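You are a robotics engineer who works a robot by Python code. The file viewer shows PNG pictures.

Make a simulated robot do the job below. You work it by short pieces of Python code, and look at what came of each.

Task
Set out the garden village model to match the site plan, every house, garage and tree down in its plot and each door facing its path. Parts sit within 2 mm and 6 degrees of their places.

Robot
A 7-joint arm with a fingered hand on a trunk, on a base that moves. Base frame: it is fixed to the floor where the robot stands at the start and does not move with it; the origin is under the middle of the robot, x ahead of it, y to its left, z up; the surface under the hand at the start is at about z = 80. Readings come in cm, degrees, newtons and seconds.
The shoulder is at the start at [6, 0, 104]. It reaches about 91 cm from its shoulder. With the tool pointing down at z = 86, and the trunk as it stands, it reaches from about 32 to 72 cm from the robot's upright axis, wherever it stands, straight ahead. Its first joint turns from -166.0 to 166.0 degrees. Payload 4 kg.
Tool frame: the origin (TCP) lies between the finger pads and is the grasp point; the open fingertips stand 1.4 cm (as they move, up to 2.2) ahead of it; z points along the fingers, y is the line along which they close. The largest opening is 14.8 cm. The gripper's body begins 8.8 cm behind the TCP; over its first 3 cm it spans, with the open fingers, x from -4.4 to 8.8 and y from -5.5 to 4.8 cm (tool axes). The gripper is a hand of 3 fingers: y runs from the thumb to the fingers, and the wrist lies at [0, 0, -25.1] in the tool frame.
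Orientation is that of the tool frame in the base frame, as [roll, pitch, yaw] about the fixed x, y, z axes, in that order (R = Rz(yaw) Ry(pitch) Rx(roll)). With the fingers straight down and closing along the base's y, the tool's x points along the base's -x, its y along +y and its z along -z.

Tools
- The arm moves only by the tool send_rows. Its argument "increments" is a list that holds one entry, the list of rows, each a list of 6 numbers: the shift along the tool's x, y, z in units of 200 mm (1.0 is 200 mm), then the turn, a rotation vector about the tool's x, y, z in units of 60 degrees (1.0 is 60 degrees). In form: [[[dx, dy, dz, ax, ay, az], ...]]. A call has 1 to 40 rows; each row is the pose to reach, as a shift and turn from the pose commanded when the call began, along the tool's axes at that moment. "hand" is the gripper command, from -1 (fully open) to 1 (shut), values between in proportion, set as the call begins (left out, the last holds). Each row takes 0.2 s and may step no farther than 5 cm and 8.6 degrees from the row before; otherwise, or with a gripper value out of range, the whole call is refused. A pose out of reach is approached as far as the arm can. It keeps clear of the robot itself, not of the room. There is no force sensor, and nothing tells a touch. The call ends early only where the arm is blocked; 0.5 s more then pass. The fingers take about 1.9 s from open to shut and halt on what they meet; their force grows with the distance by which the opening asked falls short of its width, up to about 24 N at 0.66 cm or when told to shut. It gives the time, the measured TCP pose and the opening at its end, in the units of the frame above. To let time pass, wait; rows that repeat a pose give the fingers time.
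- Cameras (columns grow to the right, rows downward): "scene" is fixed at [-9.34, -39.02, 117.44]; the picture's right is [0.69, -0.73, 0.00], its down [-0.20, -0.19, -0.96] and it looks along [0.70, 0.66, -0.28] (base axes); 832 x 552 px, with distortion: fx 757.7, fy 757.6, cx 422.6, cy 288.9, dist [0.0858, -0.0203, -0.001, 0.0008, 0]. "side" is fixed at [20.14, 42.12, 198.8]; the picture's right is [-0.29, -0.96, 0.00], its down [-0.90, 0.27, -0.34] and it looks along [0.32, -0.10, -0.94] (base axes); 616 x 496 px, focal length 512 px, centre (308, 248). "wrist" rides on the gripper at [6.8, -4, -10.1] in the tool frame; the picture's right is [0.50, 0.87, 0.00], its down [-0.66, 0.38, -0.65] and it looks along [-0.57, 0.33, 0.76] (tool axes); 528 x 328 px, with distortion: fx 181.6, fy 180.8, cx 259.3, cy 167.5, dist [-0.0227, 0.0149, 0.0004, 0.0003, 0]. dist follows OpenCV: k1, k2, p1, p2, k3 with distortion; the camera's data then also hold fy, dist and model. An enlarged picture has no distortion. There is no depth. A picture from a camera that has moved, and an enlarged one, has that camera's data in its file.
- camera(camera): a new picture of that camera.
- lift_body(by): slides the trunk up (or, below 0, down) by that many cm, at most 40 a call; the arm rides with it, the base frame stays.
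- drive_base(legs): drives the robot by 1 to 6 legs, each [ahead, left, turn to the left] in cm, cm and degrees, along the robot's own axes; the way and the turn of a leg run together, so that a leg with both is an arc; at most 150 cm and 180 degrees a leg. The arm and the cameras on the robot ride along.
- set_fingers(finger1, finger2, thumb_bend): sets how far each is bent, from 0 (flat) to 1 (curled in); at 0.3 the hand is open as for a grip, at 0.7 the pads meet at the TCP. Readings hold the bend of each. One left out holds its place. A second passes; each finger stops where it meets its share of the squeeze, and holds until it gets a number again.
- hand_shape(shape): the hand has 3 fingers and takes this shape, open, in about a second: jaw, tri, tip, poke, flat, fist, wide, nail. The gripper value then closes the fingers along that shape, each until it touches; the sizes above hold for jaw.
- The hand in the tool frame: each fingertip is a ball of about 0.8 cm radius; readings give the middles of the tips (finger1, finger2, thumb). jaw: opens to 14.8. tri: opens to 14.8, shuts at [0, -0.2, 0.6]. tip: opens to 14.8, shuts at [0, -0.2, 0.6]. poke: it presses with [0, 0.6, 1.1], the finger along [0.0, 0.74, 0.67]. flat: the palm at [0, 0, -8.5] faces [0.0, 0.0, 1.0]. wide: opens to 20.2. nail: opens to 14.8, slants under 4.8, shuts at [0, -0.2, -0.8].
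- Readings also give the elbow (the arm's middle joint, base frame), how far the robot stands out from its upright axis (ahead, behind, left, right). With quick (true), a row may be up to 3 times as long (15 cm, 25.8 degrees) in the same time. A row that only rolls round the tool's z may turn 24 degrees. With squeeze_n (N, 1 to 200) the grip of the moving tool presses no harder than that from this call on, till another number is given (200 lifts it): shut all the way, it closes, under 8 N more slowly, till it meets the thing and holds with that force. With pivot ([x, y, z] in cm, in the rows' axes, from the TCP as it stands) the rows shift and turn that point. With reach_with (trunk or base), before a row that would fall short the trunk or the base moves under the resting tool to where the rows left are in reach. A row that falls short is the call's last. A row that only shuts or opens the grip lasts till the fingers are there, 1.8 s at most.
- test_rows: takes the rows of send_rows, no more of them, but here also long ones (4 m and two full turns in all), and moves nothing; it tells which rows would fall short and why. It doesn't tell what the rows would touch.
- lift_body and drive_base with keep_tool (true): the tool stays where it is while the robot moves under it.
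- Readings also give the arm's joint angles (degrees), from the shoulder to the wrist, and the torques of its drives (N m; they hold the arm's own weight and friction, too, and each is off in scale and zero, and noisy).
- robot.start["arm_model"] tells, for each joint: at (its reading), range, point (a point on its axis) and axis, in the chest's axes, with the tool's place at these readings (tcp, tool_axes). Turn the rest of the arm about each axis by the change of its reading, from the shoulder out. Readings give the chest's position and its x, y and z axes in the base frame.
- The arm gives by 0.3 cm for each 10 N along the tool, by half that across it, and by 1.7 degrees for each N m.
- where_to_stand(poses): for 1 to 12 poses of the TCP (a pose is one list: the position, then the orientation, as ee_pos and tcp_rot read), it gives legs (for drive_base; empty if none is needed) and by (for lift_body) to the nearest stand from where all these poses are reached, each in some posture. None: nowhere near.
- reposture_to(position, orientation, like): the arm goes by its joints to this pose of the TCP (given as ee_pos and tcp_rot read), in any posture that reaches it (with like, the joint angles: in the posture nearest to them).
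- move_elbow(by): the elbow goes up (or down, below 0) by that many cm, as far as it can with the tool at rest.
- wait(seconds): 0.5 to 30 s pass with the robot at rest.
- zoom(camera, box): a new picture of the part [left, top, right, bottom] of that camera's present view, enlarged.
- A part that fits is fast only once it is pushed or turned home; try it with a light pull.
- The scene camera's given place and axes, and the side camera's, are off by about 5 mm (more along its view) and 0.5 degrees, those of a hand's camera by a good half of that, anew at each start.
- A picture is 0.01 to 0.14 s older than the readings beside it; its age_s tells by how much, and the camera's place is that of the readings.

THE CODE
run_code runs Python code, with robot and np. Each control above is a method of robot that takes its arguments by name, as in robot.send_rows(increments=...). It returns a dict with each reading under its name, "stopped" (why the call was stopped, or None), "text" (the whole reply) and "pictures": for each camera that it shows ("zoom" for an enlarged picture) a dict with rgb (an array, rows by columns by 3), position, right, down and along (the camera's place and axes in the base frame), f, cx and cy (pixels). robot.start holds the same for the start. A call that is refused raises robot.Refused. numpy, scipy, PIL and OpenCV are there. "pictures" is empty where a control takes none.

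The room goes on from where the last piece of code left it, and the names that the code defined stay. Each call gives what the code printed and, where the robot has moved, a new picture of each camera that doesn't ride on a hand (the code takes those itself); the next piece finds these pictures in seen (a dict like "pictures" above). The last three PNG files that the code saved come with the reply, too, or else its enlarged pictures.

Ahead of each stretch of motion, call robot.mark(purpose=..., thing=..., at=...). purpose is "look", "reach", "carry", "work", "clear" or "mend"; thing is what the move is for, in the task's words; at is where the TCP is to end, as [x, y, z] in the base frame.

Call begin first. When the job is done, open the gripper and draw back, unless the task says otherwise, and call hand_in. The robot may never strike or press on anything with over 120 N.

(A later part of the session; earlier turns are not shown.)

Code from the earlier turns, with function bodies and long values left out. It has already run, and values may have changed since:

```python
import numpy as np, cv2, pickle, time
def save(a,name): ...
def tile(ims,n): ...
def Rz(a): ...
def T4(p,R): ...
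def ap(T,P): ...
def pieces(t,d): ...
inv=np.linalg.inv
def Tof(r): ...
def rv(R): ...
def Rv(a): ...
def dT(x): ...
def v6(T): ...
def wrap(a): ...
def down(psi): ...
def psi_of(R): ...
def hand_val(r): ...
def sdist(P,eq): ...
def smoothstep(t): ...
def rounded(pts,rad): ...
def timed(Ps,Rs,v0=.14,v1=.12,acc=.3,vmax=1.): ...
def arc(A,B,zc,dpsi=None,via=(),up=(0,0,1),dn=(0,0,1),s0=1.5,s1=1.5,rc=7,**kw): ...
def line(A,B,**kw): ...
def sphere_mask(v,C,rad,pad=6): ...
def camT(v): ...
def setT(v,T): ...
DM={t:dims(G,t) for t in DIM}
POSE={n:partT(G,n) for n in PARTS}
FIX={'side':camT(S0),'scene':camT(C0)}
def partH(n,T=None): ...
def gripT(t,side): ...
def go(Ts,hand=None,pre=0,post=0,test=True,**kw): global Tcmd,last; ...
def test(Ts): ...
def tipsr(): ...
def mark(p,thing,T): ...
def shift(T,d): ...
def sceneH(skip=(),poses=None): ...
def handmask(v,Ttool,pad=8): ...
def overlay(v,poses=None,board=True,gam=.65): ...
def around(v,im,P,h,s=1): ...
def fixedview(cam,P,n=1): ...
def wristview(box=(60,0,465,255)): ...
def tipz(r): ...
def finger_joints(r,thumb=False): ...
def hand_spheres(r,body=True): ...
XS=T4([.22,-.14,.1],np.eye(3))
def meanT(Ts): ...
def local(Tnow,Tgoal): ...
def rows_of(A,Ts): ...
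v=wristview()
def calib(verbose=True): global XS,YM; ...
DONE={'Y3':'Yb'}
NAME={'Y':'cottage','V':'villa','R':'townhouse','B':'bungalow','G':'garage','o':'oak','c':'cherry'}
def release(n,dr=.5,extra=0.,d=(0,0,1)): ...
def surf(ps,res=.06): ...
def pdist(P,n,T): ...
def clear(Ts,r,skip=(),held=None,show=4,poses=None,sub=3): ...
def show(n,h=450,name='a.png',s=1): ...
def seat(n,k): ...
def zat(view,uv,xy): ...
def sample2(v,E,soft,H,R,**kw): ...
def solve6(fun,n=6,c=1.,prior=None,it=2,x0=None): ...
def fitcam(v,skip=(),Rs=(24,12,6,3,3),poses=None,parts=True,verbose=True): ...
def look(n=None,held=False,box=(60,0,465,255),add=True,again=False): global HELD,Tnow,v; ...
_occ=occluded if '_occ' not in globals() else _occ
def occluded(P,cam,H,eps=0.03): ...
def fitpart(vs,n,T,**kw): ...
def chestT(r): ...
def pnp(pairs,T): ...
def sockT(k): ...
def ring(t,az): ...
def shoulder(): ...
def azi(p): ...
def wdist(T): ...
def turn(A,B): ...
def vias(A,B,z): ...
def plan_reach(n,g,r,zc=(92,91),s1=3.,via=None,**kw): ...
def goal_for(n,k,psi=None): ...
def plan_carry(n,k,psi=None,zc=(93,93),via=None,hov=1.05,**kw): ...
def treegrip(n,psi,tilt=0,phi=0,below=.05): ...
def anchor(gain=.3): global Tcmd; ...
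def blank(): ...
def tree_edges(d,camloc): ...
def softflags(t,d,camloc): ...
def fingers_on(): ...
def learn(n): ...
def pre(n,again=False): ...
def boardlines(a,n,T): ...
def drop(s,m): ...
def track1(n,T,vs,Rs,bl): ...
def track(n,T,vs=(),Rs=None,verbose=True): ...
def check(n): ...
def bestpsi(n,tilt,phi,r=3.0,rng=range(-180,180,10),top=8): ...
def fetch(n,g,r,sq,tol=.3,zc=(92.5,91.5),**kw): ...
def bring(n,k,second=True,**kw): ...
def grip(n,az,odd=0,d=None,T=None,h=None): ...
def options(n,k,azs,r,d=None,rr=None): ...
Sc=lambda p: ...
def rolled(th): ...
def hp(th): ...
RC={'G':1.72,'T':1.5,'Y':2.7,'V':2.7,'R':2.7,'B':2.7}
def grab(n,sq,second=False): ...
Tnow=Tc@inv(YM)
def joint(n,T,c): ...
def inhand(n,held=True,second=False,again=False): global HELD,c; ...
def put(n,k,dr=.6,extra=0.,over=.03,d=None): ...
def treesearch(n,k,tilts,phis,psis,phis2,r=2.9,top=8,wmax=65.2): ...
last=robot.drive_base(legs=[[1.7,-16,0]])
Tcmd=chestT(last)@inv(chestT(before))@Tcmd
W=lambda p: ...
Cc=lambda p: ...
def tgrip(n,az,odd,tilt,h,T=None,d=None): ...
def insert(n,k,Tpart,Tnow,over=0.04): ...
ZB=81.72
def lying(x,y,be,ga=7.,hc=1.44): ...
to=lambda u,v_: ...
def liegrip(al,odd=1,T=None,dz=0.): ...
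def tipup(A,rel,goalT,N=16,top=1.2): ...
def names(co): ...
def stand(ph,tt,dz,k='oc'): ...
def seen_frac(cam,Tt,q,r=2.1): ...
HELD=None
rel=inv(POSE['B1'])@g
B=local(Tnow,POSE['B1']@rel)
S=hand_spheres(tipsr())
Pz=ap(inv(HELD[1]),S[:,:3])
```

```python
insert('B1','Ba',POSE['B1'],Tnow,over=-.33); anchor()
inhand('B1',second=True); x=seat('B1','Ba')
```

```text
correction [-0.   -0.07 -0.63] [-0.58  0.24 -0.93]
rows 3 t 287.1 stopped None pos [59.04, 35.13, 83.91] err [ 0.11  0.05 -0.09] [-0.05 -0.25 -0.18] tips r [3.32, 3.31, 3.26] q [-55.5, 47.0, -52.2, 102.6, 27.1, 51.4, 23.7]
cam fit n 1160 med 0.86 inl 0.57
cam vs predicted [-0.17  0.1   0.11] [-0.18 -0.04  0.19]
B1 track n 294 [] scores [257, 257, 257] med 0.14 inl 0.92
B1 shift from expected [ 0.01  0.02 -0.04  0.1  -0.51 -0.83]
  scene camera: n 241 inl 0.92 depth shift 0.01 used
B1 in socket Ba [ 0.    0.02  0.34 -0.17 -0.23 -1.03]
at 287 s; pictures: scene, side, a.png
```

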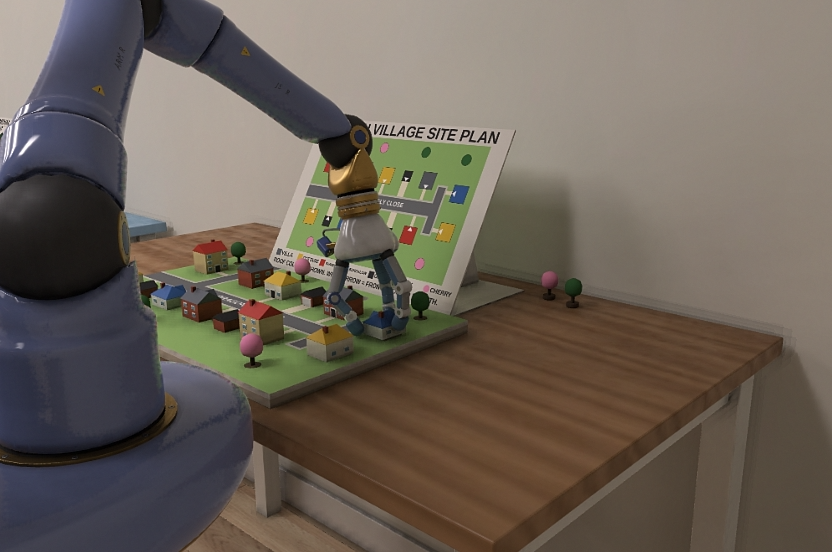

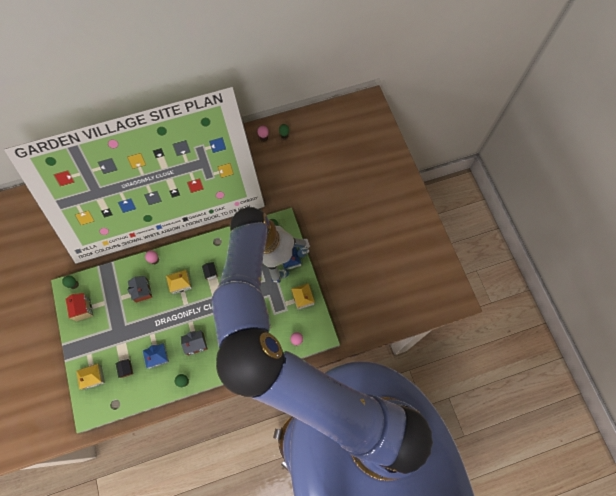

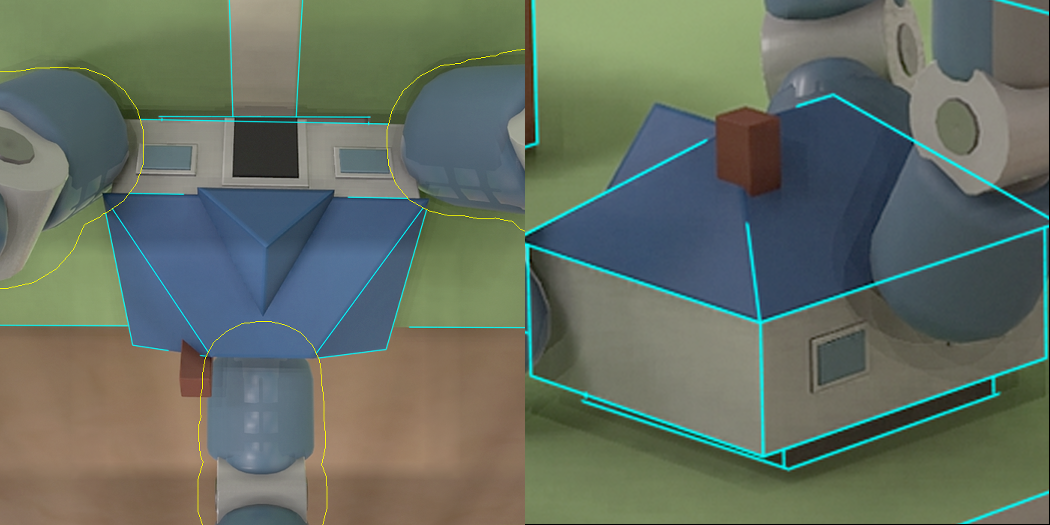

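```python
d=(-Tcmd[:3,2]+np.array([0,0,2.]))/3
release('B1',dr=.65,d=d); anchor(); HELD=None
S=sockT('Ba'); POSE['B1']=S
look(); cs=fixedview('scene',S[:3,3]+[0,0,2],1)
POSE['B1']=fitpart([v,cs],'B1',S,Rs=(6,4,3,3)); x=seat('B1','Ba'); POSE['B1']=S
save(tile([around(v,overlay(v),S[:3,3]+[0,0,2],280,1),around(cs,overlay(cs),S[:3,3]+[0,0,2],140,2)],2),'b.png')
```

```text
release clearances [('board', (-0.1, 0.0)), ('B1', (0.38, 1.7)), ('o2', (2.16, 0.0)), ('Y3', (2.38, 0.7))]
rows 6 t 289.6 stopped None pos [58.99, 35.42, 87.98] err [ 0.02 -0.01  0.09] [-0.04 -0.18 -0.13] tips r [4.02, 4.08, 4.09] q [-57.6, 43.2, -55.0, 101.2, 23.9, 56.1, 25.2]
cam fit n 1356 med 0.8 inl 0.57
cam vs predicted [-0.12  0.09 -0.02] [-0.03 -0.09  0.1 ]
B1 fit n [302, 194] med 0.22 inl 0.87
B1 in socket Ba [-0.01  0.02 -0.    0.02 -0.06 -0.44]
at 290 s; pictures: scene, side, b.png
```

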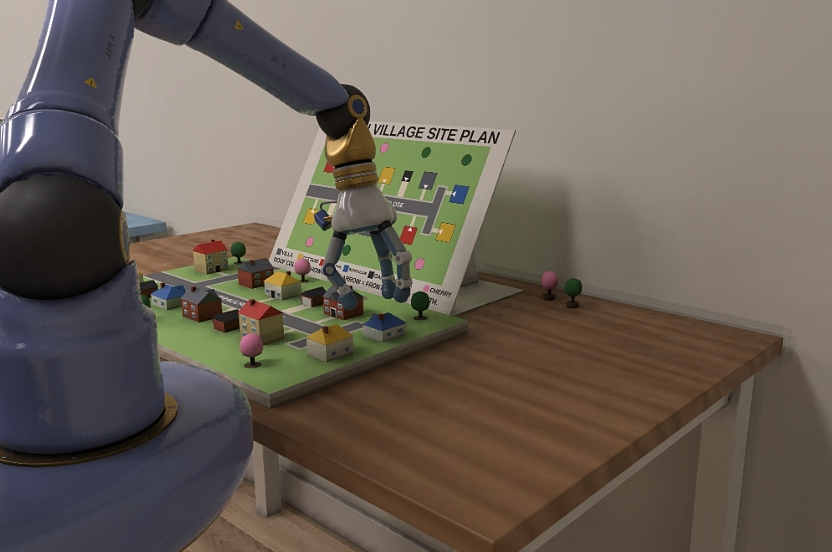

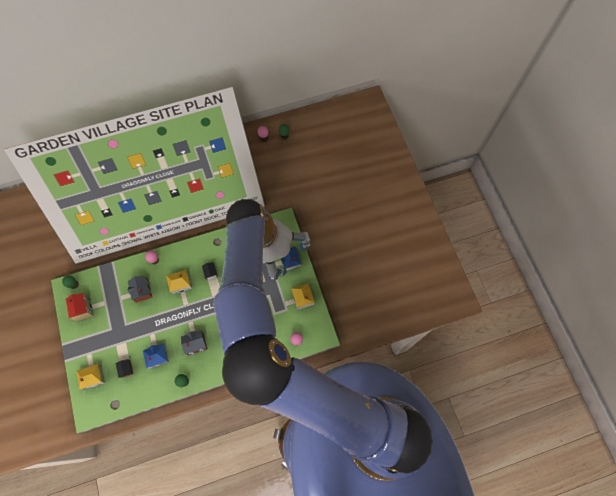

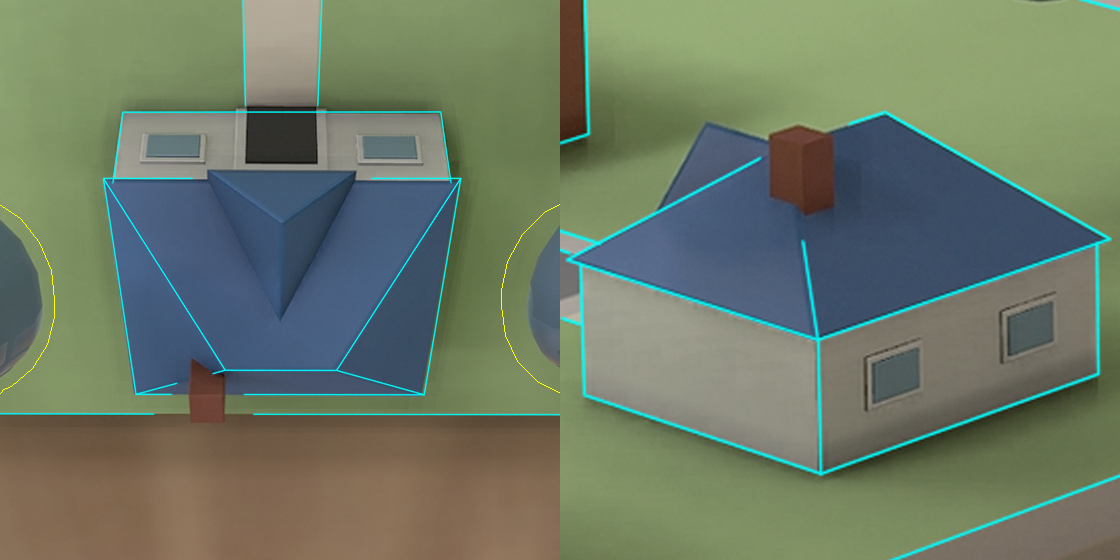

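```python
DONE['B1']='Ba'
def picks(n,tilts,phis,r=2.9,skip=()):
    o=[]
    Ps={a:b for a,b in POSE.items() if np.linalg.norm(b[:2,3]-POSE[n][:2,3])<32 and a not in skip}
    for tl in tilts:
        for ph in phis:
            for nm,off in (('f1',-60),('f2',60),('th',180)):
              for dd in (-20,0,20):
                p=wrap(ph+off+dd); g=treegrip(n,p,tl,ph,0); w=wdist(XS@g)
                if w>65.7 or abs(wrap(azi(g[:3,3])-p))>160: continue
                a=clear([g,shift(g,-g[:3,2]*4)],r,skip=(n,),show=2,poses=Ps,sub=2)
                o.append((nm,tl,ph,dd,int(p),round(float(w),1),a[0][0],a[0][1][0],a[1][0],a[1][1][0]))
    return o
for n,sk_ in (('o1',()),('c1',('o1',))):
    o=picks(n,[32,35,38,41],[-10,0,10,20,30],skip=sk_)
    for nm in ('f1','f2','th'):
        for x_ in sorted([a for a in o if a[0]==nm],key=lambda a:-min(a[7],1.0)+.02*a[1]+.004*abs(a[3]))[:5]: print(n,x_)
```

```text
o1 ('f1', 32, 10, 0, -50, 65.5, 'table', 1.37, 'sign', 1.53)
o1 ('f1', 35, 10, 0, -50, 64.4, 'table', 1.31, 'sign', 1.64)
o1 ('f1', 35, 20, 0, -40, 65.2, 'table', 1.31, 'c1', 2.33)
o1 ('f1', 38, 10, 0, -50, 63.3, 'table', 1.24, 'sign', 1.64)
o1 ('f1', 38, 20, 0, -40, 64.3, 'table', 1.24, 'c1', 2.3)
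o1 ('f2', 32, 0, 0, 60, 65.2, 'c1', 1.23, 'table', 1.37)
o1 ('f2', 32, 10, 0, 70, 65.5, 'table', 1.37, 'c1', 1.82)
o1 ('f2', 35, 0, 0, 60, 64.1, 'c1', 1.23, 'table', 1.31)
o1 ('f2', 35, 10, 0, 70, 64.4, 'table', 1.31, 'c1', 1.81)
o1 ('f2', 35, 20, 0, 80, 65.2, 'table', 1.31, 'c1', 2.31)
o1 ('th', 35, 20, 0, -160, 65.2, 'table', 1.31, 'c1', 2.31)
o1 ('th', 38, 20, 0, -160, 64.3, 'table', 1.24, 'c1', 2.29)
o1 ('th', 32, 0, 20, -160, 65.2, 'table', 0.94, 'c1', 2.41)
o1 ('th', 32, 10, 20, -150, 65.5, 'table', 0.94, 'c1', 1.97)
o1 ('th', 41, 20, 0, -160, 63.3, 'table', 1.18, 'c1', 2.26)
c1 ('f1', 41, 30, -20, -50, 65.4, 'sign', 0.41, 'table', 0.64)
c1 ('f1', 35, 0, -20, -80, 65.3, 'sign', 0.12, 'table', 0.84)
c1 ('f1', 38, 0, -20, -80, 64.2, 'sign', -0.41, 'table', 0.75)
c1 ('f1', 35, 10, -20, -70, 65.4, 'sign', -0.57, 'table', 0.84)
c1 ('f1', 41, 20, -20, -60, 64.1, 'sign', -0.47, 'table', 0.64)
c1 ('f2', 35, 10, 0, 70, 65.4, 'foot', 0.98, 'table', 1.31)
c1 ('f2', 38, 20, 0, 80, 65.1, 'table', 1.24, 'foot', 1.28)
c1 ('f2', 41, 20, 0, 80, 64.1, 'table', 1.18, 'foot', 1.27)
c1 ('f2', 41, 30, 0, 90, 65.4, 'table', 1.18, 'foot', 1.81)
c1 ('f2', 38, 10, 0, 70, 64.4, 'foot', 0.88, 'table', 1.24)
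c1 ('th', 41, 30, 0, -150, 65.4, 'table', 1.18, 'foot', 1.81)
c1 ('th', 35, 10, 20, -150, 65.4, 'table', 0.84, 'foot', 1.64)
c1 ('th', 38, 10, 20, -150, 64.4, 'table', 0.75, 'foot', 1.63)
c1 ('th', 38, 20, 20, -140, 65.1, 'table', 0.75, 'foot', 2.37)
c1 ('th', 41, 10, 20, -150, 63.3, 'table', 0.64, 'foot', 1.62)
at 290 s; pictures: none, as the robot has not moved
```

```python
def vis(o,Tt,q,r=2.1,skip=None):
    S=hand_spheres(r)[:-3]; C=np.r_[ap(q,S[:,:3]),[ap(Tt,[0,0,3.215])]]; rad=np.r_[S[:,3],1.47]
    an=np.radians(np.arange(0,360,15)); pts=ap(Tt,np.c_[1.056*np.cos(an),1.056*np.sin(an),np.full(len(an),.4)])
    hid=_occ(pts,o,sceneH(skip=(skip,)),-.03); k_=0
    for p_,h_ in zip(pts,hid):
        d=o-p_; L=np.linalg.norm(d); d/=L; t=(C-p_)@d; dist=np.linalg.norm(C-p_-t[:,None]*d,axis=1); k_+=not(h_ or np.any((t>0)&(t<L-3)&(dist<rad)))
    return k_
def places(n,k,p,tl,ph,phs,r=2.8):
    g=treegrip(n,p,tl,ph,.1); rel=inv(T4(POSE[n][:3,3],np.eye(3)))@g; S=sockT(k)
    for p2 in phs:
        Tt=T4(S[:3,3],Rz(p2-ph)); q=Tt@rel; qh=shift(q,[0,0,1.05]); Th=shift(Tt,[0,0,1.05])
        print(n,'phi',p2,'psi',round(wrap(p+p2-ph)),'w',round(wdist(XS@q),1),'wrist',vis(ap(qh,[6.8,-4,-10.1]),Th,qh,skip=n),'scene',vis(FIX['scene'][:3,3],Th,qh,skip=n),'side',vis(FIX['side'][:3,3],Th,qh,skip=n),[(a,b[0]) for a,b in clear([q,shift(q,-q[:3,2]*4)],r,skip=(n,'table'),show=3)])
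places('o1','ob',-50,33,10,range(0,121,20)); print()
places('o1','ob',64,33,4,range(0,121,20)); print()
places('c1','cb',76,37,16,range(-40,141,20))
```

```text
o1 phi 0 psi -60 w 46.4 wrist 4 scene 14 side 0 [('V1', 0.31), ('board', 0.64), ('G1', 1.46)]
o1 phi 20 psi -40 w 45.0 wrist 4 scene 14 side 0 [('board', 0.64), ('G1', 0.92), ('V1', 1.93)]
o1 phi 40 psi -20 w 45.7 wrist 4 scene 14 side 0 [('board', 0.64), ('G1', 1.11), ('V1', 1.25)]
o1 phi 60 psi 0 w 48.4 wrist 4 scene 14 side 1 [('V1', -0.29), ('board', 0.64), ('G1', 1.68)]
o1 phi 80 psi 20 w 52.5 wrist 4 scene 14 side 7 [('V1', -0.04), ('board', 0.64), ('foot', 2.18)]
o1 phi 100 psi 40 w 57.3 wrist 4 scene 14 side 6 [('board', 0.64), ('V1', 1.2), ('foot', 2.06)]
o1 phi 120 psi 60 w 62.1 wrist 4 scene 14 side 8 [('board', 0.64), ('sign', 1.47), ('foot', 2.06)]

o1 phi 0 psi 60 w 46.4 wrist 24 scene 14 side 0 [('V1', 0.26), ('board', 0.64), ('G1', 1.37)]
o1 phi 20 psi 80 w 45.0 wrist 24 scene 14 side 0 [('G1', 0.52), ('board', 0.64), ('V1', 1.51)]
o1 phi 40 psi 100 w 45.7 wrist 24 scene 14 side 0 [('G1', 0.46), ('board', 0.64), ('V1', 1.24)]
o1 phi 60 psi 120 w 48.4 wrist 24 scene 14 side 1 [('V1', -0.21), ('board', 0.64), ('G1', 1.4)]
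o1 phi 80 psi 140 w 52.5 wrist 24 scene 14 side 5 [('V1', 0.06), ('board', 0.64), ('o2', 1.54)]
o1 phi 100 psi 160 w 57.3 wrist 24 scene 14 side 5 [('board', 0.64), ('V1', 1.08), ('o2', 2.09)]
o1 phi 120 psi -180 w 62.1 wrist 24 scene 14 side 8 [('board', 0.64), ('sign', 1.36), ('foot', 2.23)]

c1 phi -40 psi 20 w 64.6 wrist 24 scene 24 side 7 [('board', 0.56), ('Y2', 2.8), ('G3', 2.99)]
c1 phi -20 psi 40 w 59.6 wrist 24 scene 24 side 5 [('board', 0.56), ('G3', 2.54), ('Y2', 2.59)]
c1 phi 0 psi 60 w 54.3 wrist 24 scene 24 side 6 [('board', 0.56), ('Y2', 2.48), ('G3', 2.54)]
c1 phi 20 psi 80 w 49.2 wrist 24 scene 24 side 0 [('board', 0.56), ('Y2', 2.41), ('G3', 2.54)]
c1 phi 40 psi 100 w 45.3 wrist 24 scene 24 side 0 [('board', 0.56), ('B2', 2.67), ('Y2', 2.76)]
c1 phi 60 psi 120 w 43.3 wrist 24 scene 24 side 0 [('board', 0.56), ('G3', 2.41), ('B2', 2.51)]
c1 phi 80 psi 140 w 43.8 wrist 24 scene 24 side 0 [('board', 0.56), ('o3', 1.38), ('G3', 1.45)]
c1 phi 100 psi 160 w 46.6 wrist 24 scene 24 side 0 [('board', 0.56), ('G3', 0.6), ('o3', 1.26)]
c1 phi 120 psi -180 w 51.0 wrist 24 scene 24 side 3 [('board', 0.56), ('Y2', 1.03), ('G3', 1.24)]
c1 phi 140 psi -160 w 56.3 wrist 24 scene 24 side 5 [('Y2', 0.23), ('board', 0.56), ('B2', 1.64)]
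at 290 s; pictures: none, as the robot has not moved
```

```python
g=treegrip('o1',65,33,5,.1)
print(ap(inv(g)@POSE['o1'],[0,0,3.215]))
for via in ([(72,27,90)],):
    Ts,ok=plan_reach('o1',g,2.9,zc=(90,88.5),dn=-g[:3,2],via=via); print(ok,len(Ts))
    print(np.round([T[:3,3] for T in Ts],1).tolist()); print([float(round(wdist(T),1)) for T in Ts])
    print(clear([inv(XS)@T for T in [Tcmd]+Ts[:4]],4.1,show=3))
```

```text
[-0.   0.   0.5]
reach o1 rows 21 turn 94 wrist 65.0 [('o1', (0.58, 20.7)), ('c1', (1.52, 21.0)), ('B1', (1.91, 0.0)), ('o2', (2.6, 4.0)), ('Y3', (3.45, 0.0)), ('V1', (3.94, 0.0))] every row is in reach
True 21
[[59.2, 35.3, 88.8], [60.4, 34.5, 89.5], [62.0, 33.5, 89.8], [63.8, 32.3, 90.0], [65.6, 31.1, 90.0], [67.6, 30.0, 90.0], [69.7, 29.0, 89.9], [71.7, 28.2, 89.9], [73.8, 27.5, 89.8], [75.8, 27.0, 89.6], [78.0, 26.7, 89.5], [80.0, 26.4, 89.3], [82.0, 26.2, 89.2], [84.0, 26.1, 88.9], [85.9, 26.0, 88.6], [87.9, 25.8, 88.2], [89.8, 25.8, 87.4], [91.3, 25.7, 86.4], [92.1, 25.8, 85.2], [92.7, 25.9, 84.2], [93.1, 25.9, 83.6]]
[48.0, 48.8, 49.6, 50.2, 50.8, 51.4, 52.0, 52.7, 53.5, 54.3, 55.1, 56.1, 57.1, 58.2, 59.3, 60.6, 62.0, 63.3, 64.0, 64.6, 65.0]
[('o2', (2.15, 3.7)), ('B1', (2.27, 3.0)), ('Y3', (2.64, 0.0))]
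at 290 s; pictures: scene, side
```

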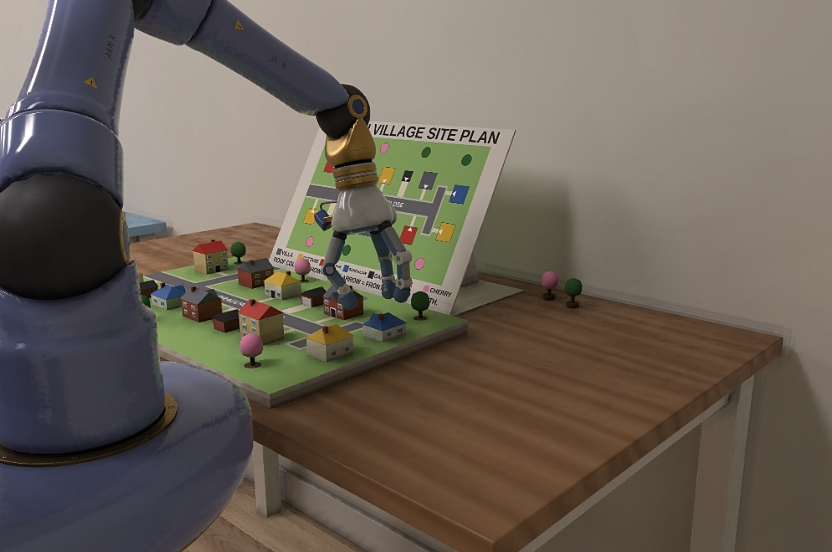

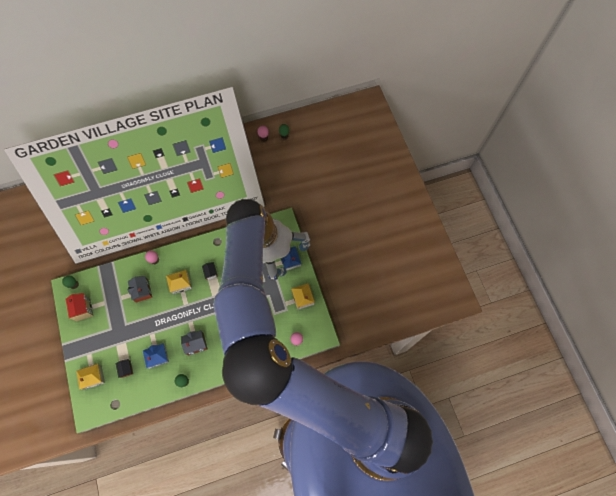

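```python
rel=inv(POSE['o1'])@g
mark('reach',NAME['o'],XS@g); go(Ts,hand=hand_val(2.9)); anchor(); assert last['stopped'] is None
pre('o1'); e=v6(inv(POSE['o1']@rel)@Tnow); print('tool against the grip pose',e)
print('crown in tool',ap(inv(Tnow)@POSE['o1'],[0,0,3.215]),last['fingertips'])
P=ap(POSE['o1'],[0,0,2.4]); c=fixedview('scene',P)
save(tile([around(v,overlay(v),P,400,1),around(c,overlay(c),P,200,2)],2),'a.png')
```

```text
rows 21 t 294.1 stopped None pos [92.97, 25.87, 83.49] err [-0.12 -0.03 -0.15] [0.06 0.23 0.06] tips r [2.85, 2.87, 2.94] q [-2.3, 71.8, -14.5, 36.7, 24.0, 40.7, -76.9]
too little of the scene in view: camera pose from the readings
cam vs predicted [0. 0. 0.] [0. 0. 0.]
o1 fit n [174] med 1.15 inl 0.47
o1 on the table, shift [-0.19 -0.13  0.  ]
learned 309 edge points
tool against the grip pose [ 0.06  0.08  0.17  0.02  0.24 -0.01]
crown in tool [-0.06 -0.08  0.33] [[2.48, 1.41, 0.62], [-2.43, 1.53, 0.58], [0.04, -2.94, 0.56]]
at 294 s; pictures: scene, side, a.png
```

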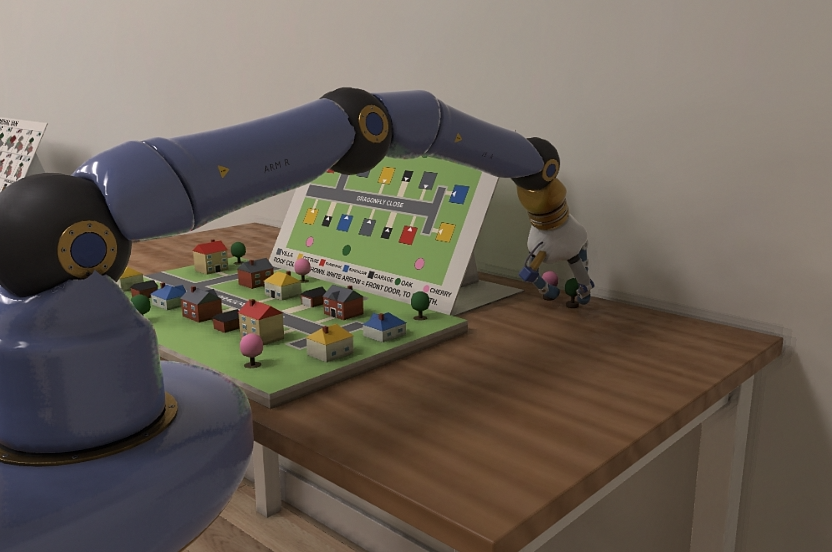

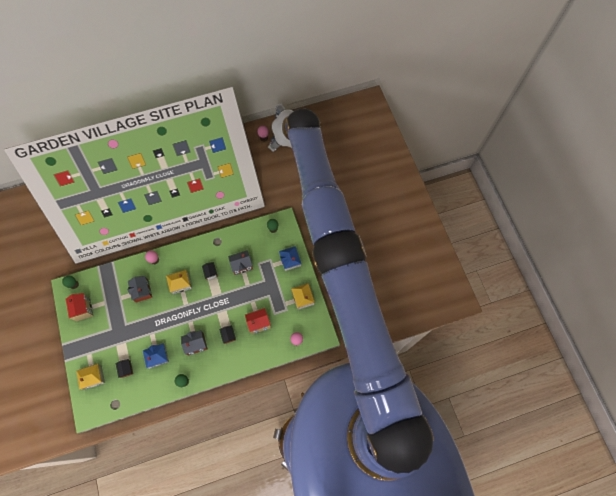

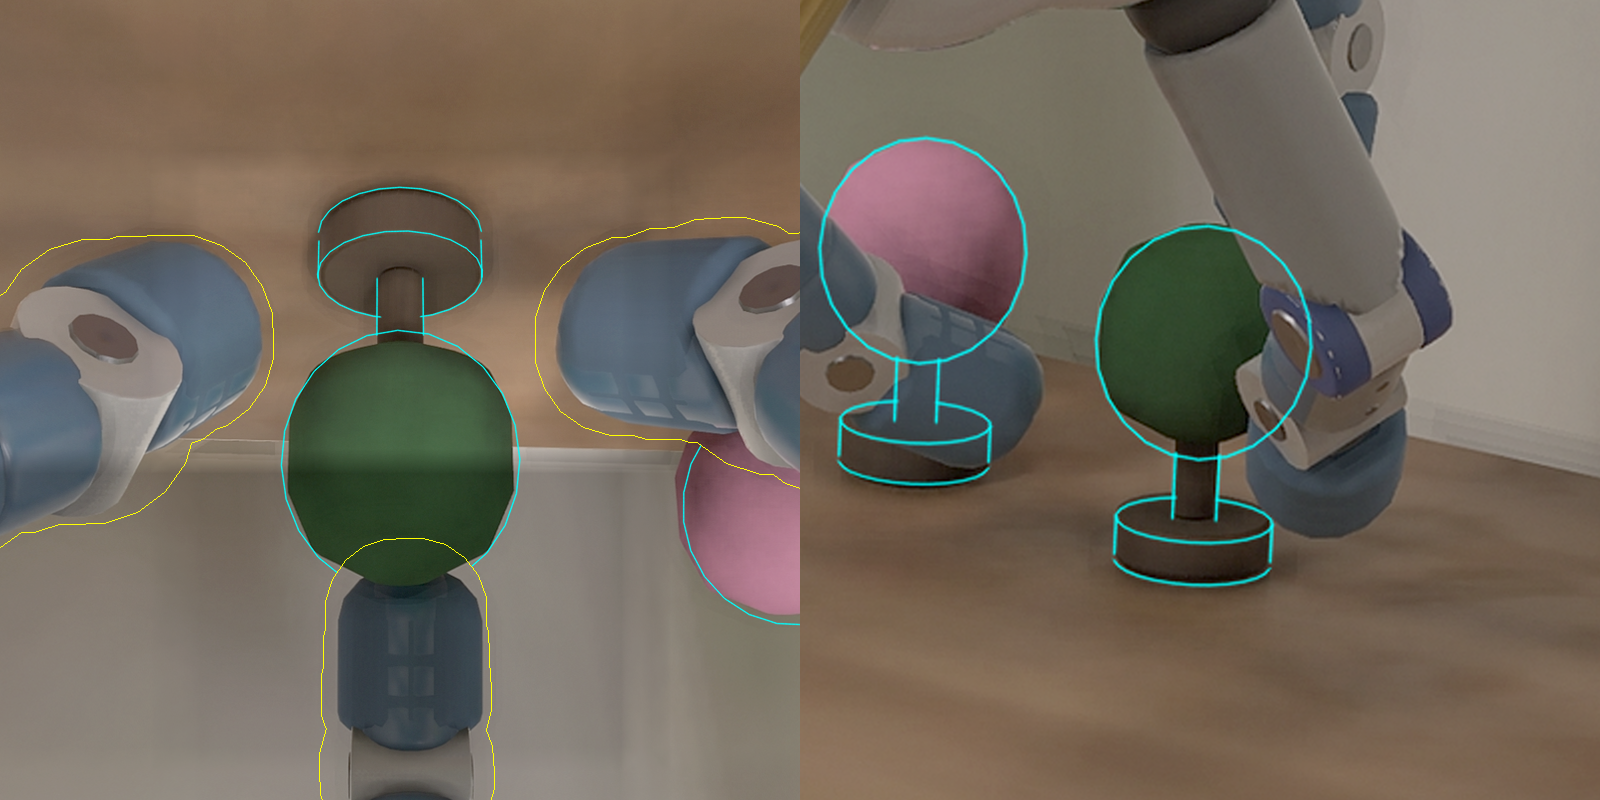

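```python
B=Tcmd@dT([-.03,-.06,-.07,0,0,0])
go([B]*5,hand=hand_val(1.5),squeeze_n=3); anchor()
inhand('o1',held=False,second=True)
print(last['fingertips'])
print('crown centre in tool',ap(HELD[1],[0,0,3.215]),'axis',HELD[1][:3,2],np.degrees(np.arccos(-HELD[1][2,2])))
```

```text
rows 5 t 295.7 stopped None pos [92.96, 25.87, 83.54] err [-0.06  0.05 -0.11] [-0.01  0.07  0.05] tips r [2.07, 2.2, 1.86] q [-2.3, 71.6, -14.4, 37.0, 24.0, 40.5, -77.1]
too little of the scene in view: camera pose from the readings
cam vs predicted [0. 0. 0.] [0. 0. 0.]
o1 track n 252 [] scores [82, 93, 225] med 0.18 inl 0.96
o1 shift from expected [-0.03  0.19  0.08  0.59 -0.85 -0.01]
  scene camera: n 129 inl 0.55 depth shift 0.0 used
  tips in its frame [[-0.88, 1.62, 2.37], [2.04, 0.11, 4.13], [-0.47, -1.74, 2.52]]
[[1.81, 1.0, 0.6], [-1.91, 1.09, 0.59], [-0.01, -1.86, 0.56]]
crown centre in tool [0.05 0.05 0.28] axis [-0.46  0.26 -0.85] 31.951491262164517
at 296 s; pictures: scene, side, a.png
```

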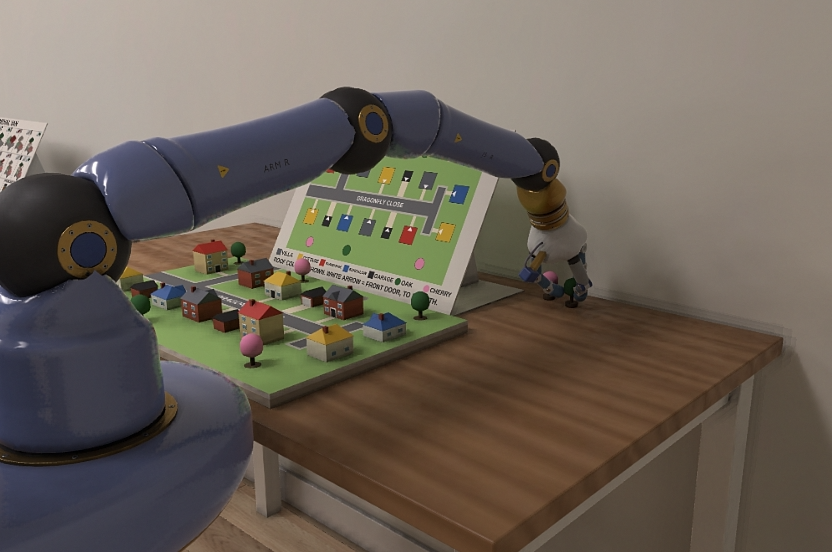

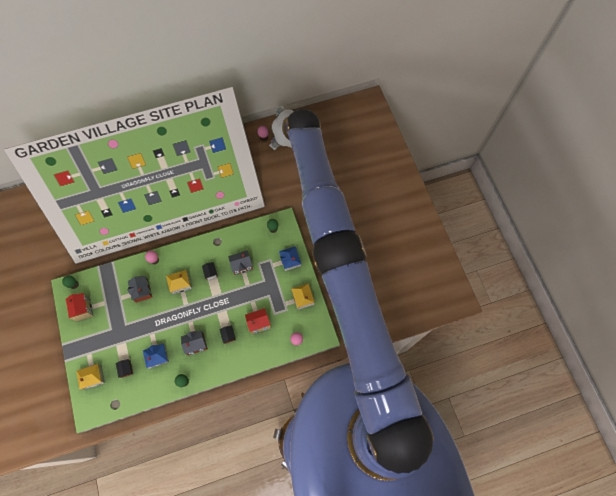

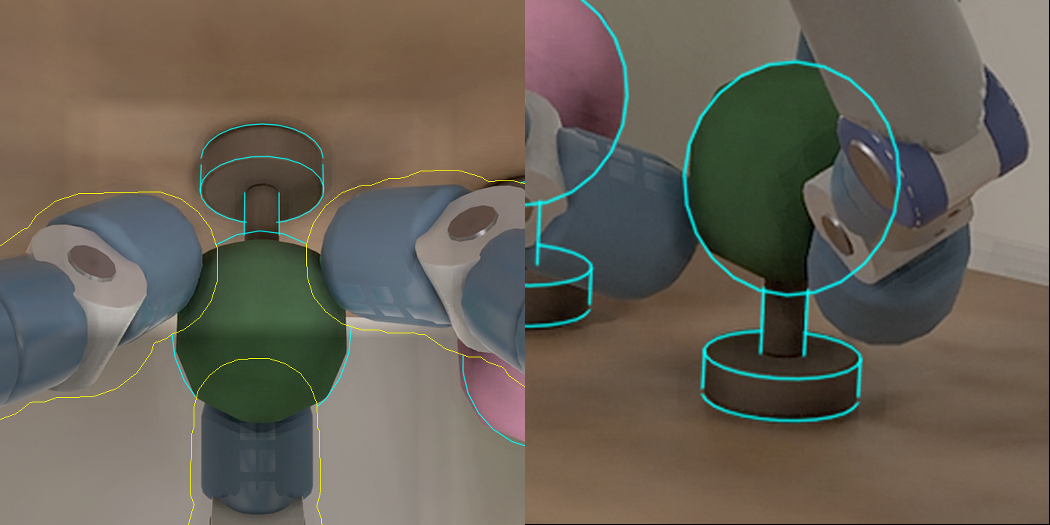

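```python
for psi in (165,):
  for via in ([(74,27,89.5),(68.5,36,91)],[(70,27,91)]):
    Ts,ok,goal=plan_carry('o1','ob',psi=psi,zc=(86,90.5),up=-Tcmd[:3,2],via=via)
    print(ok,clear([inv(XS)@T for T in Ts],2.05,held=HELD,skip=('table','board'),show=6))
    print(np.round([T[:3,3] for T in Ts],1).tolist()); print([float(round(wdist(T),1)) for T in Ts])
```

```text
carry o1 ob rows 21 turn 100 wrist 58.2 [('o2*', (1.27, 12.0)), ('c1', (1.73, 0.0)), ('V1', (1.98, 21.0)), ('G1', (2.49, 20.0)), ('c1*', (2.7, 0.0)), ('o2', (2.76, 12.0))] every row is in reach
  at release [('board', (0.46, 0.0)), ('V1', (1.42, 0.0)), ('sign', (1.97, 0.0)), ('foot', (2.11, 0.0))]
True [('o2*', (1.27, 11.0)), ('V1', (1.97, 20.0)), ('c1', (2.1, 0.0)), ('G1', (2.48, 19.0)), ('o2', (2.76, 11.0)), ('sign', (2.91, 20.0))]
[[92.5, 25.8, 84.4], [91.6, 25.7, 85.8], [89.3, 25.9, 86.4], [86.6, 26.1, 87.0], [83.8, 26.3, 87.5], [80.8, 26.5, 88.1], [78.1, 27.1, 88.7], [75.5, 27.9, 89.2], [73.3, 29.3, 89.7], [71.5, 31.1, 90.2], [70.3, 33.4, 90.5], [69.4, 35.9, 90.7], [68.9, 38.4, 90.8], [68.6, 40.9, 90.8], [68.6, 43.3, 90.7], [68.6, 45.7, 90.6], [68.7, 48.0, 90.1], [68.7, 49.7, 89.1], [68.7, 50.1, 87.6], [68.7, 50.1, 86.5], [68.7, 50.1, 85.7]]
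[64.3, 63.5, 61.9, 60.0, 58.3, 56.8, 55.5, 54.5, 53.7, 53.3, 53.4, 53.8, 54.4, 55.3, 56.2, 57.2, 58.0, 58.4, 58.4, 58.3, 58.2]
carry o1 ob rows 21 turn 100 wrist 58.2 [('o2*', (1.4, 12.0)), ('c1', (1.73, 0.0)), ('V1', (1.98, 21.0)), ('G1', (2.49, 20.0)), ('c1*', (2.7, 0.0)), ('o2', (2.72, 12.3))] every row is in reach
  at release [('board', (0.46, 0.0)), ('V1', (1.42, 0.0)), ('sign', (1.97, 0.0)), ('foot', (2.11, 0.0))]
True [('o2*', (1.4, 11.0)), ('V1', (1.97, 20.0)), ('c1', (2.1, 0.0)), ('G1', (2.48, 19.0)), ('o2', (2.72, 11.3)), ('sign', (2.91, 20.0))]
[[92.5, 25.8, 84.4], [91.6, 25.7, 85.8], [89.4, 25.8, 86.5], [86.6, 26.0, 87.1], [83.8, 26.2, 87.8], [80.9, 26.3, 88.5], [78.1, 26.7, 89.1], [75.5, 27.6, 89.7], [73.3, 29.0, 90.1], [71.6, 30.9, 90.5], [70.4, 33.3, 90.7], [69.7, 35.8, 90.8], [69.4, 38.4, 90.8], [69.2, 40.8, 90.7], [69.1, 43.3, 90.6], [69.0, 45.7, 90.5], [68.8, 48.0, 90.1], [68.7, 49.7, 89.1], [68.7, 50.1, 87.6], [68.7, 50.1, 86.5], [68.7, 50.1, 85.7]]
[64.3, 63.5, 61.9, 60.0, 58.4, 56.9, 55.6, 54.6, 53.8, 53.5, 53.5, 54.1, 54.9, 55.8, 56.7, 57.4, 58.1, 58.5, 58.4, 58.3, 58.2]
at 296 s; pictures: scene, side
```

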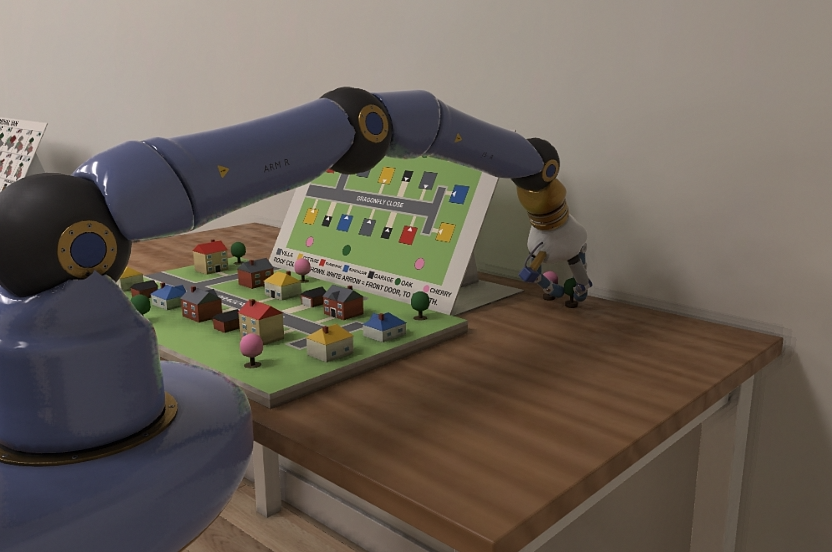

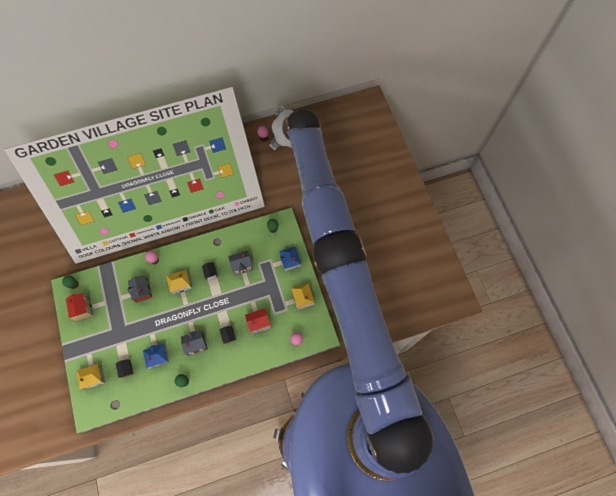

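```python
bring('o1','ob',psi=165,zc=(86,90.5),up=-Tcmd[:3,2],via=[(70,27,91)])
print(last['fingertips'])
print('crown centre in tool',ap(HELD[1],[0,0,3.215]),'axis',HELD[1][:3,2],np.degrees(np.arccos(-HELD[1][2,2])))
```

```text
carry o1 ob rows 21 turn 100 wrist 58.2 [('o2*', (1.4, 12.0)), ('c1', (1.73, 0.0)), ('V1', (1.98, 21.0)), ('G1', (2.49, 20.0)), ('c1*', (2.7, 0.0)), ('o2', (2.72, 12.3))] every row is in reach
  at release [('board', (0.46, 0.0)), ('V1', (1.42, 0.0)), ('sign', (1.97, 0.0)), ('foot', (2.11, 0.0))]
rows 21 t 300.3 stopped None pos [68.66, 50.11, 85.71] err [-0.05  0.05 -0.02] [-0.25  0.03 -0.2 ] tips r [2.07, 2.2, 1.86] q [2.1, 54.6, 22.2, 69.8, 15.9, 60.1, -161.4]
cam fit n 1231 med 0.57 inl 0.72
cam vs predicted [0.09 0.12 0.02] [-0.06  0.11  0.07]
o1 track n 237 [] scores [165, 166, 166] med 0.43 inl 0.81
o1 shift from expected [ 0.07  0.01 -0.    0.24 -0.4   0.  ]
  scene camera: n 56 inl 0.46 depth shift 0.12 not used
o1 in socket ob [-0.01  0.21  1.04  0.06  0.44 -0.  ]
[[1.81, 1.0, 0.6], [-1.91, 1.09, 0.59], [-0.01, -1.86, 0.56]]
crown centre in tool [0.01 0.07 0.31] axis [-0.46  0.25 -0.85] 31.53054138567913
at 300 s; pictures: scene, side, a.png
```

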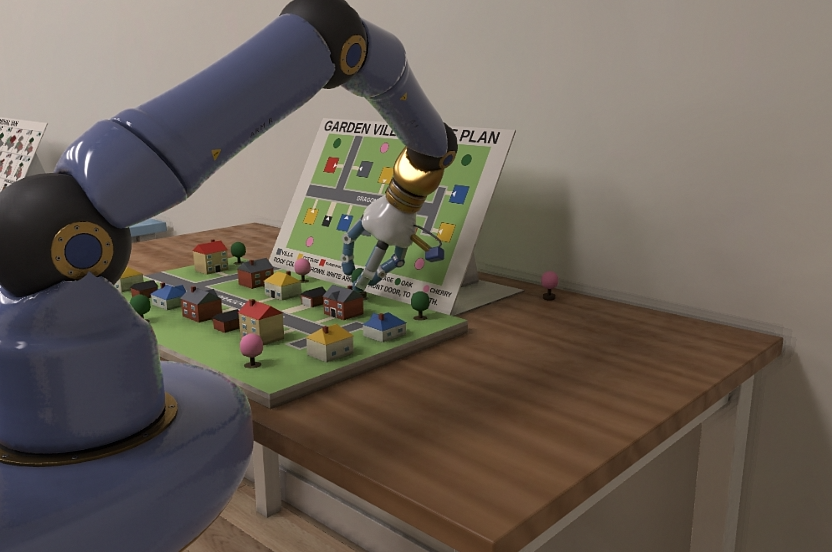

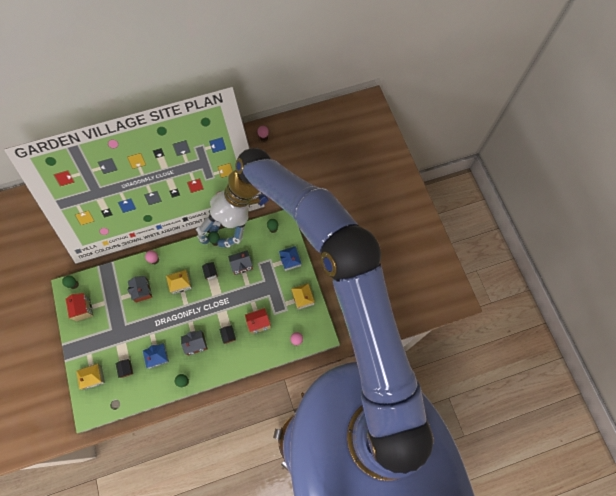

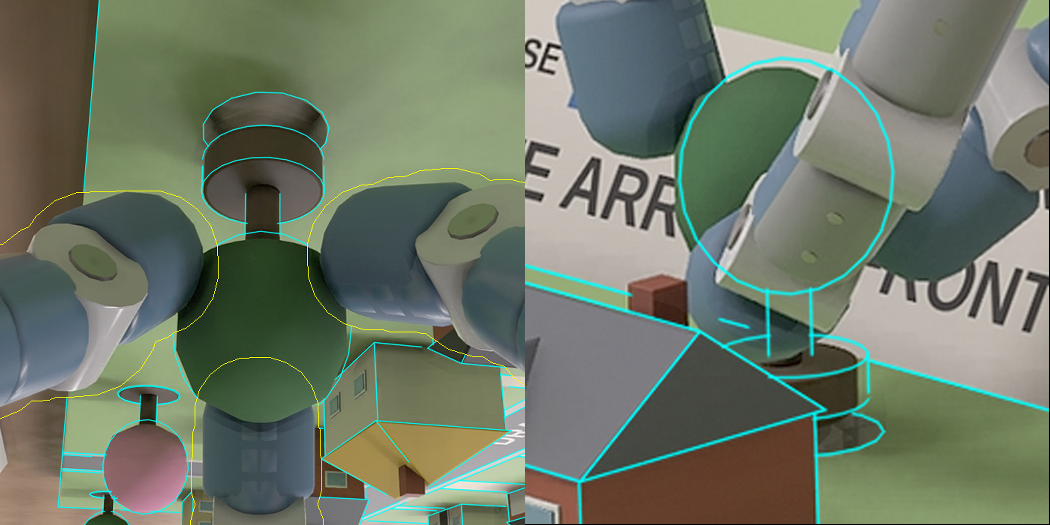

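```python
T0=POSE['o1'].copy(); u=ap(T0,[0,0,2.5])-v.pos; u/=np.linalg.norm(u)
P=ap(T0,[0,0,1.2]); s_=fixedview('side',P); ims=[]
for dd in (0.,.12,.2):
    POSE['o1']=shift(T0,u*dd); seat('o1','ob')
    ims.append(around(c,overlay(c),P,70,4))
for dd in (0.,.12,.2):
    POSE['o1']=shift(T0,u*dd); ims.append(around(s_,overlay(s_),P,70,4))
POSE['o1']=T0
save(tile(ims,3),'a.png')
```

```text
o1 in socket ob [-0.01  0.21  1.04  0.06  0.44 -0.  ]
o1 in socket ob [-0.04  0.31  0.99  0.06  0.44 -0.  ]
o1 in socket ob [-0.05  0.38  0.96  0.06  0.44 -0.  ]
at 300 s; pictures: a.png
```

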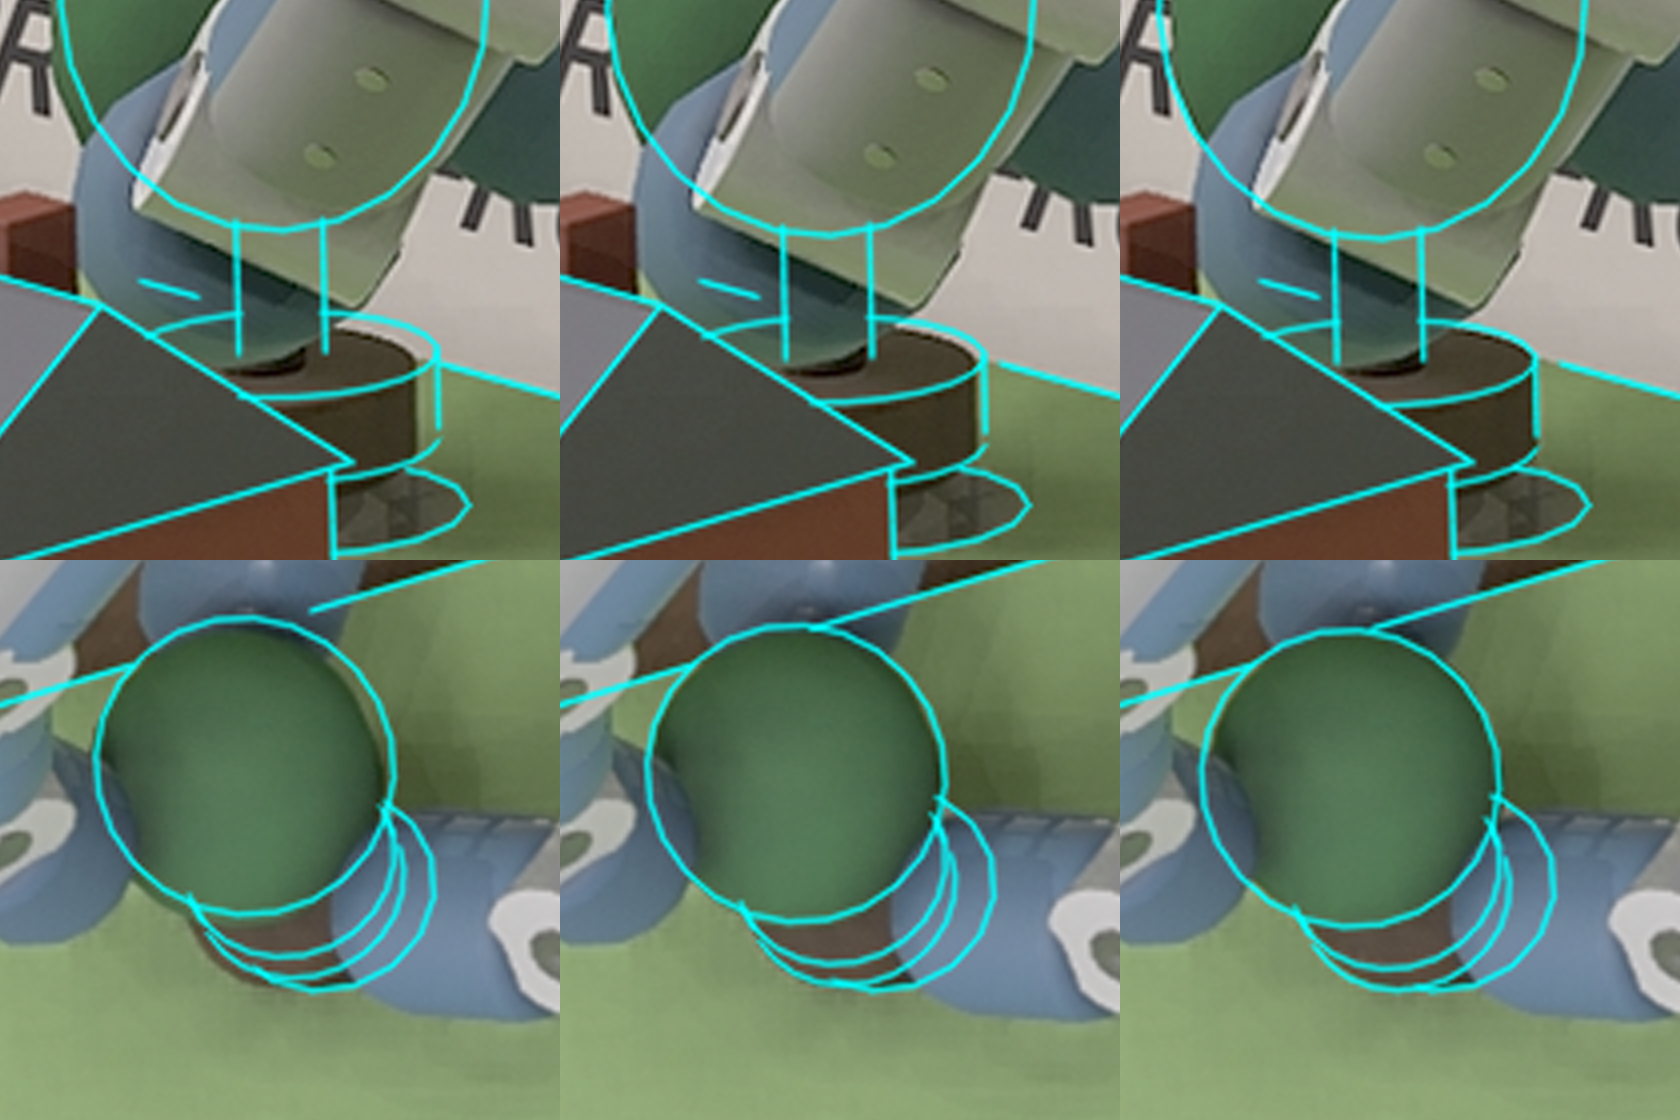

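```python
POSE['o1']=shift(T0,u*.2); HELD=('o1',inv(Tnow)@POSE['o1']); learn('o1')
print('crown centre in tool',ap(HELD[1],[0,0,3.215]))
ok=put('o1','ob'); print(ok)
```

```text
learned 272 edge points
crown centre in tool [-0.09  0.12  0.48]
correction [ 0.03 -0.38 -0.98] [-0.05 -0.44  0.  ]
rows 5 t 301.5 stopped None pos [68.8, 49.77, 84.79] err [0.07 0.07 0.05] [ 0.16  0.07 -0.18] tips r [2.07, 2.2, 1.86] q [2.9, 55.2, 22.5, 70.6, 15.9, 58.7, -162.6]
cam fit n 1154 med 0.56 inl 0.68
cam vs predicted [-0.03  0.09  0.03] [-0.02  0.1   0.1 ]
o1 track n 209 [] scores [199, 200, 200] med 0.06 inl 0.98
o1 shift from expected [ 0.    0.    0.    0.01 -0.07  0.  ]
  scene camera: n 32 inl 0.5 depth shift -0.04 not used
o1 in socket ob [-0.02  0.04  0.06  0.45  0.06 -0.  ]
release clearances [('o1', (0.23, 0.3)), ('board', (0.49, 0.0)), ('V1', (1.39, 0.0)), ('sign', (2.01, 0.0))]
rows 5 t 303.8 stopped None pos [69.09, 47.92, 87.75] err [-0.07  0.03  0.01] [ 0.13 -0.01 -0.22] tips r [2.86, 2.89, 2.87] q [4.7, 52.7, 22.8, 69.7, 15.7, 62.6, -162.4]
cam fit n 1492 med 0.35 inl 0.74
cam vs predicted [-0.01  0.15  0.  ] [0.01 0.08 0.  ]
True
at 304 s; pictures: scene, side, a.png, b.png
```

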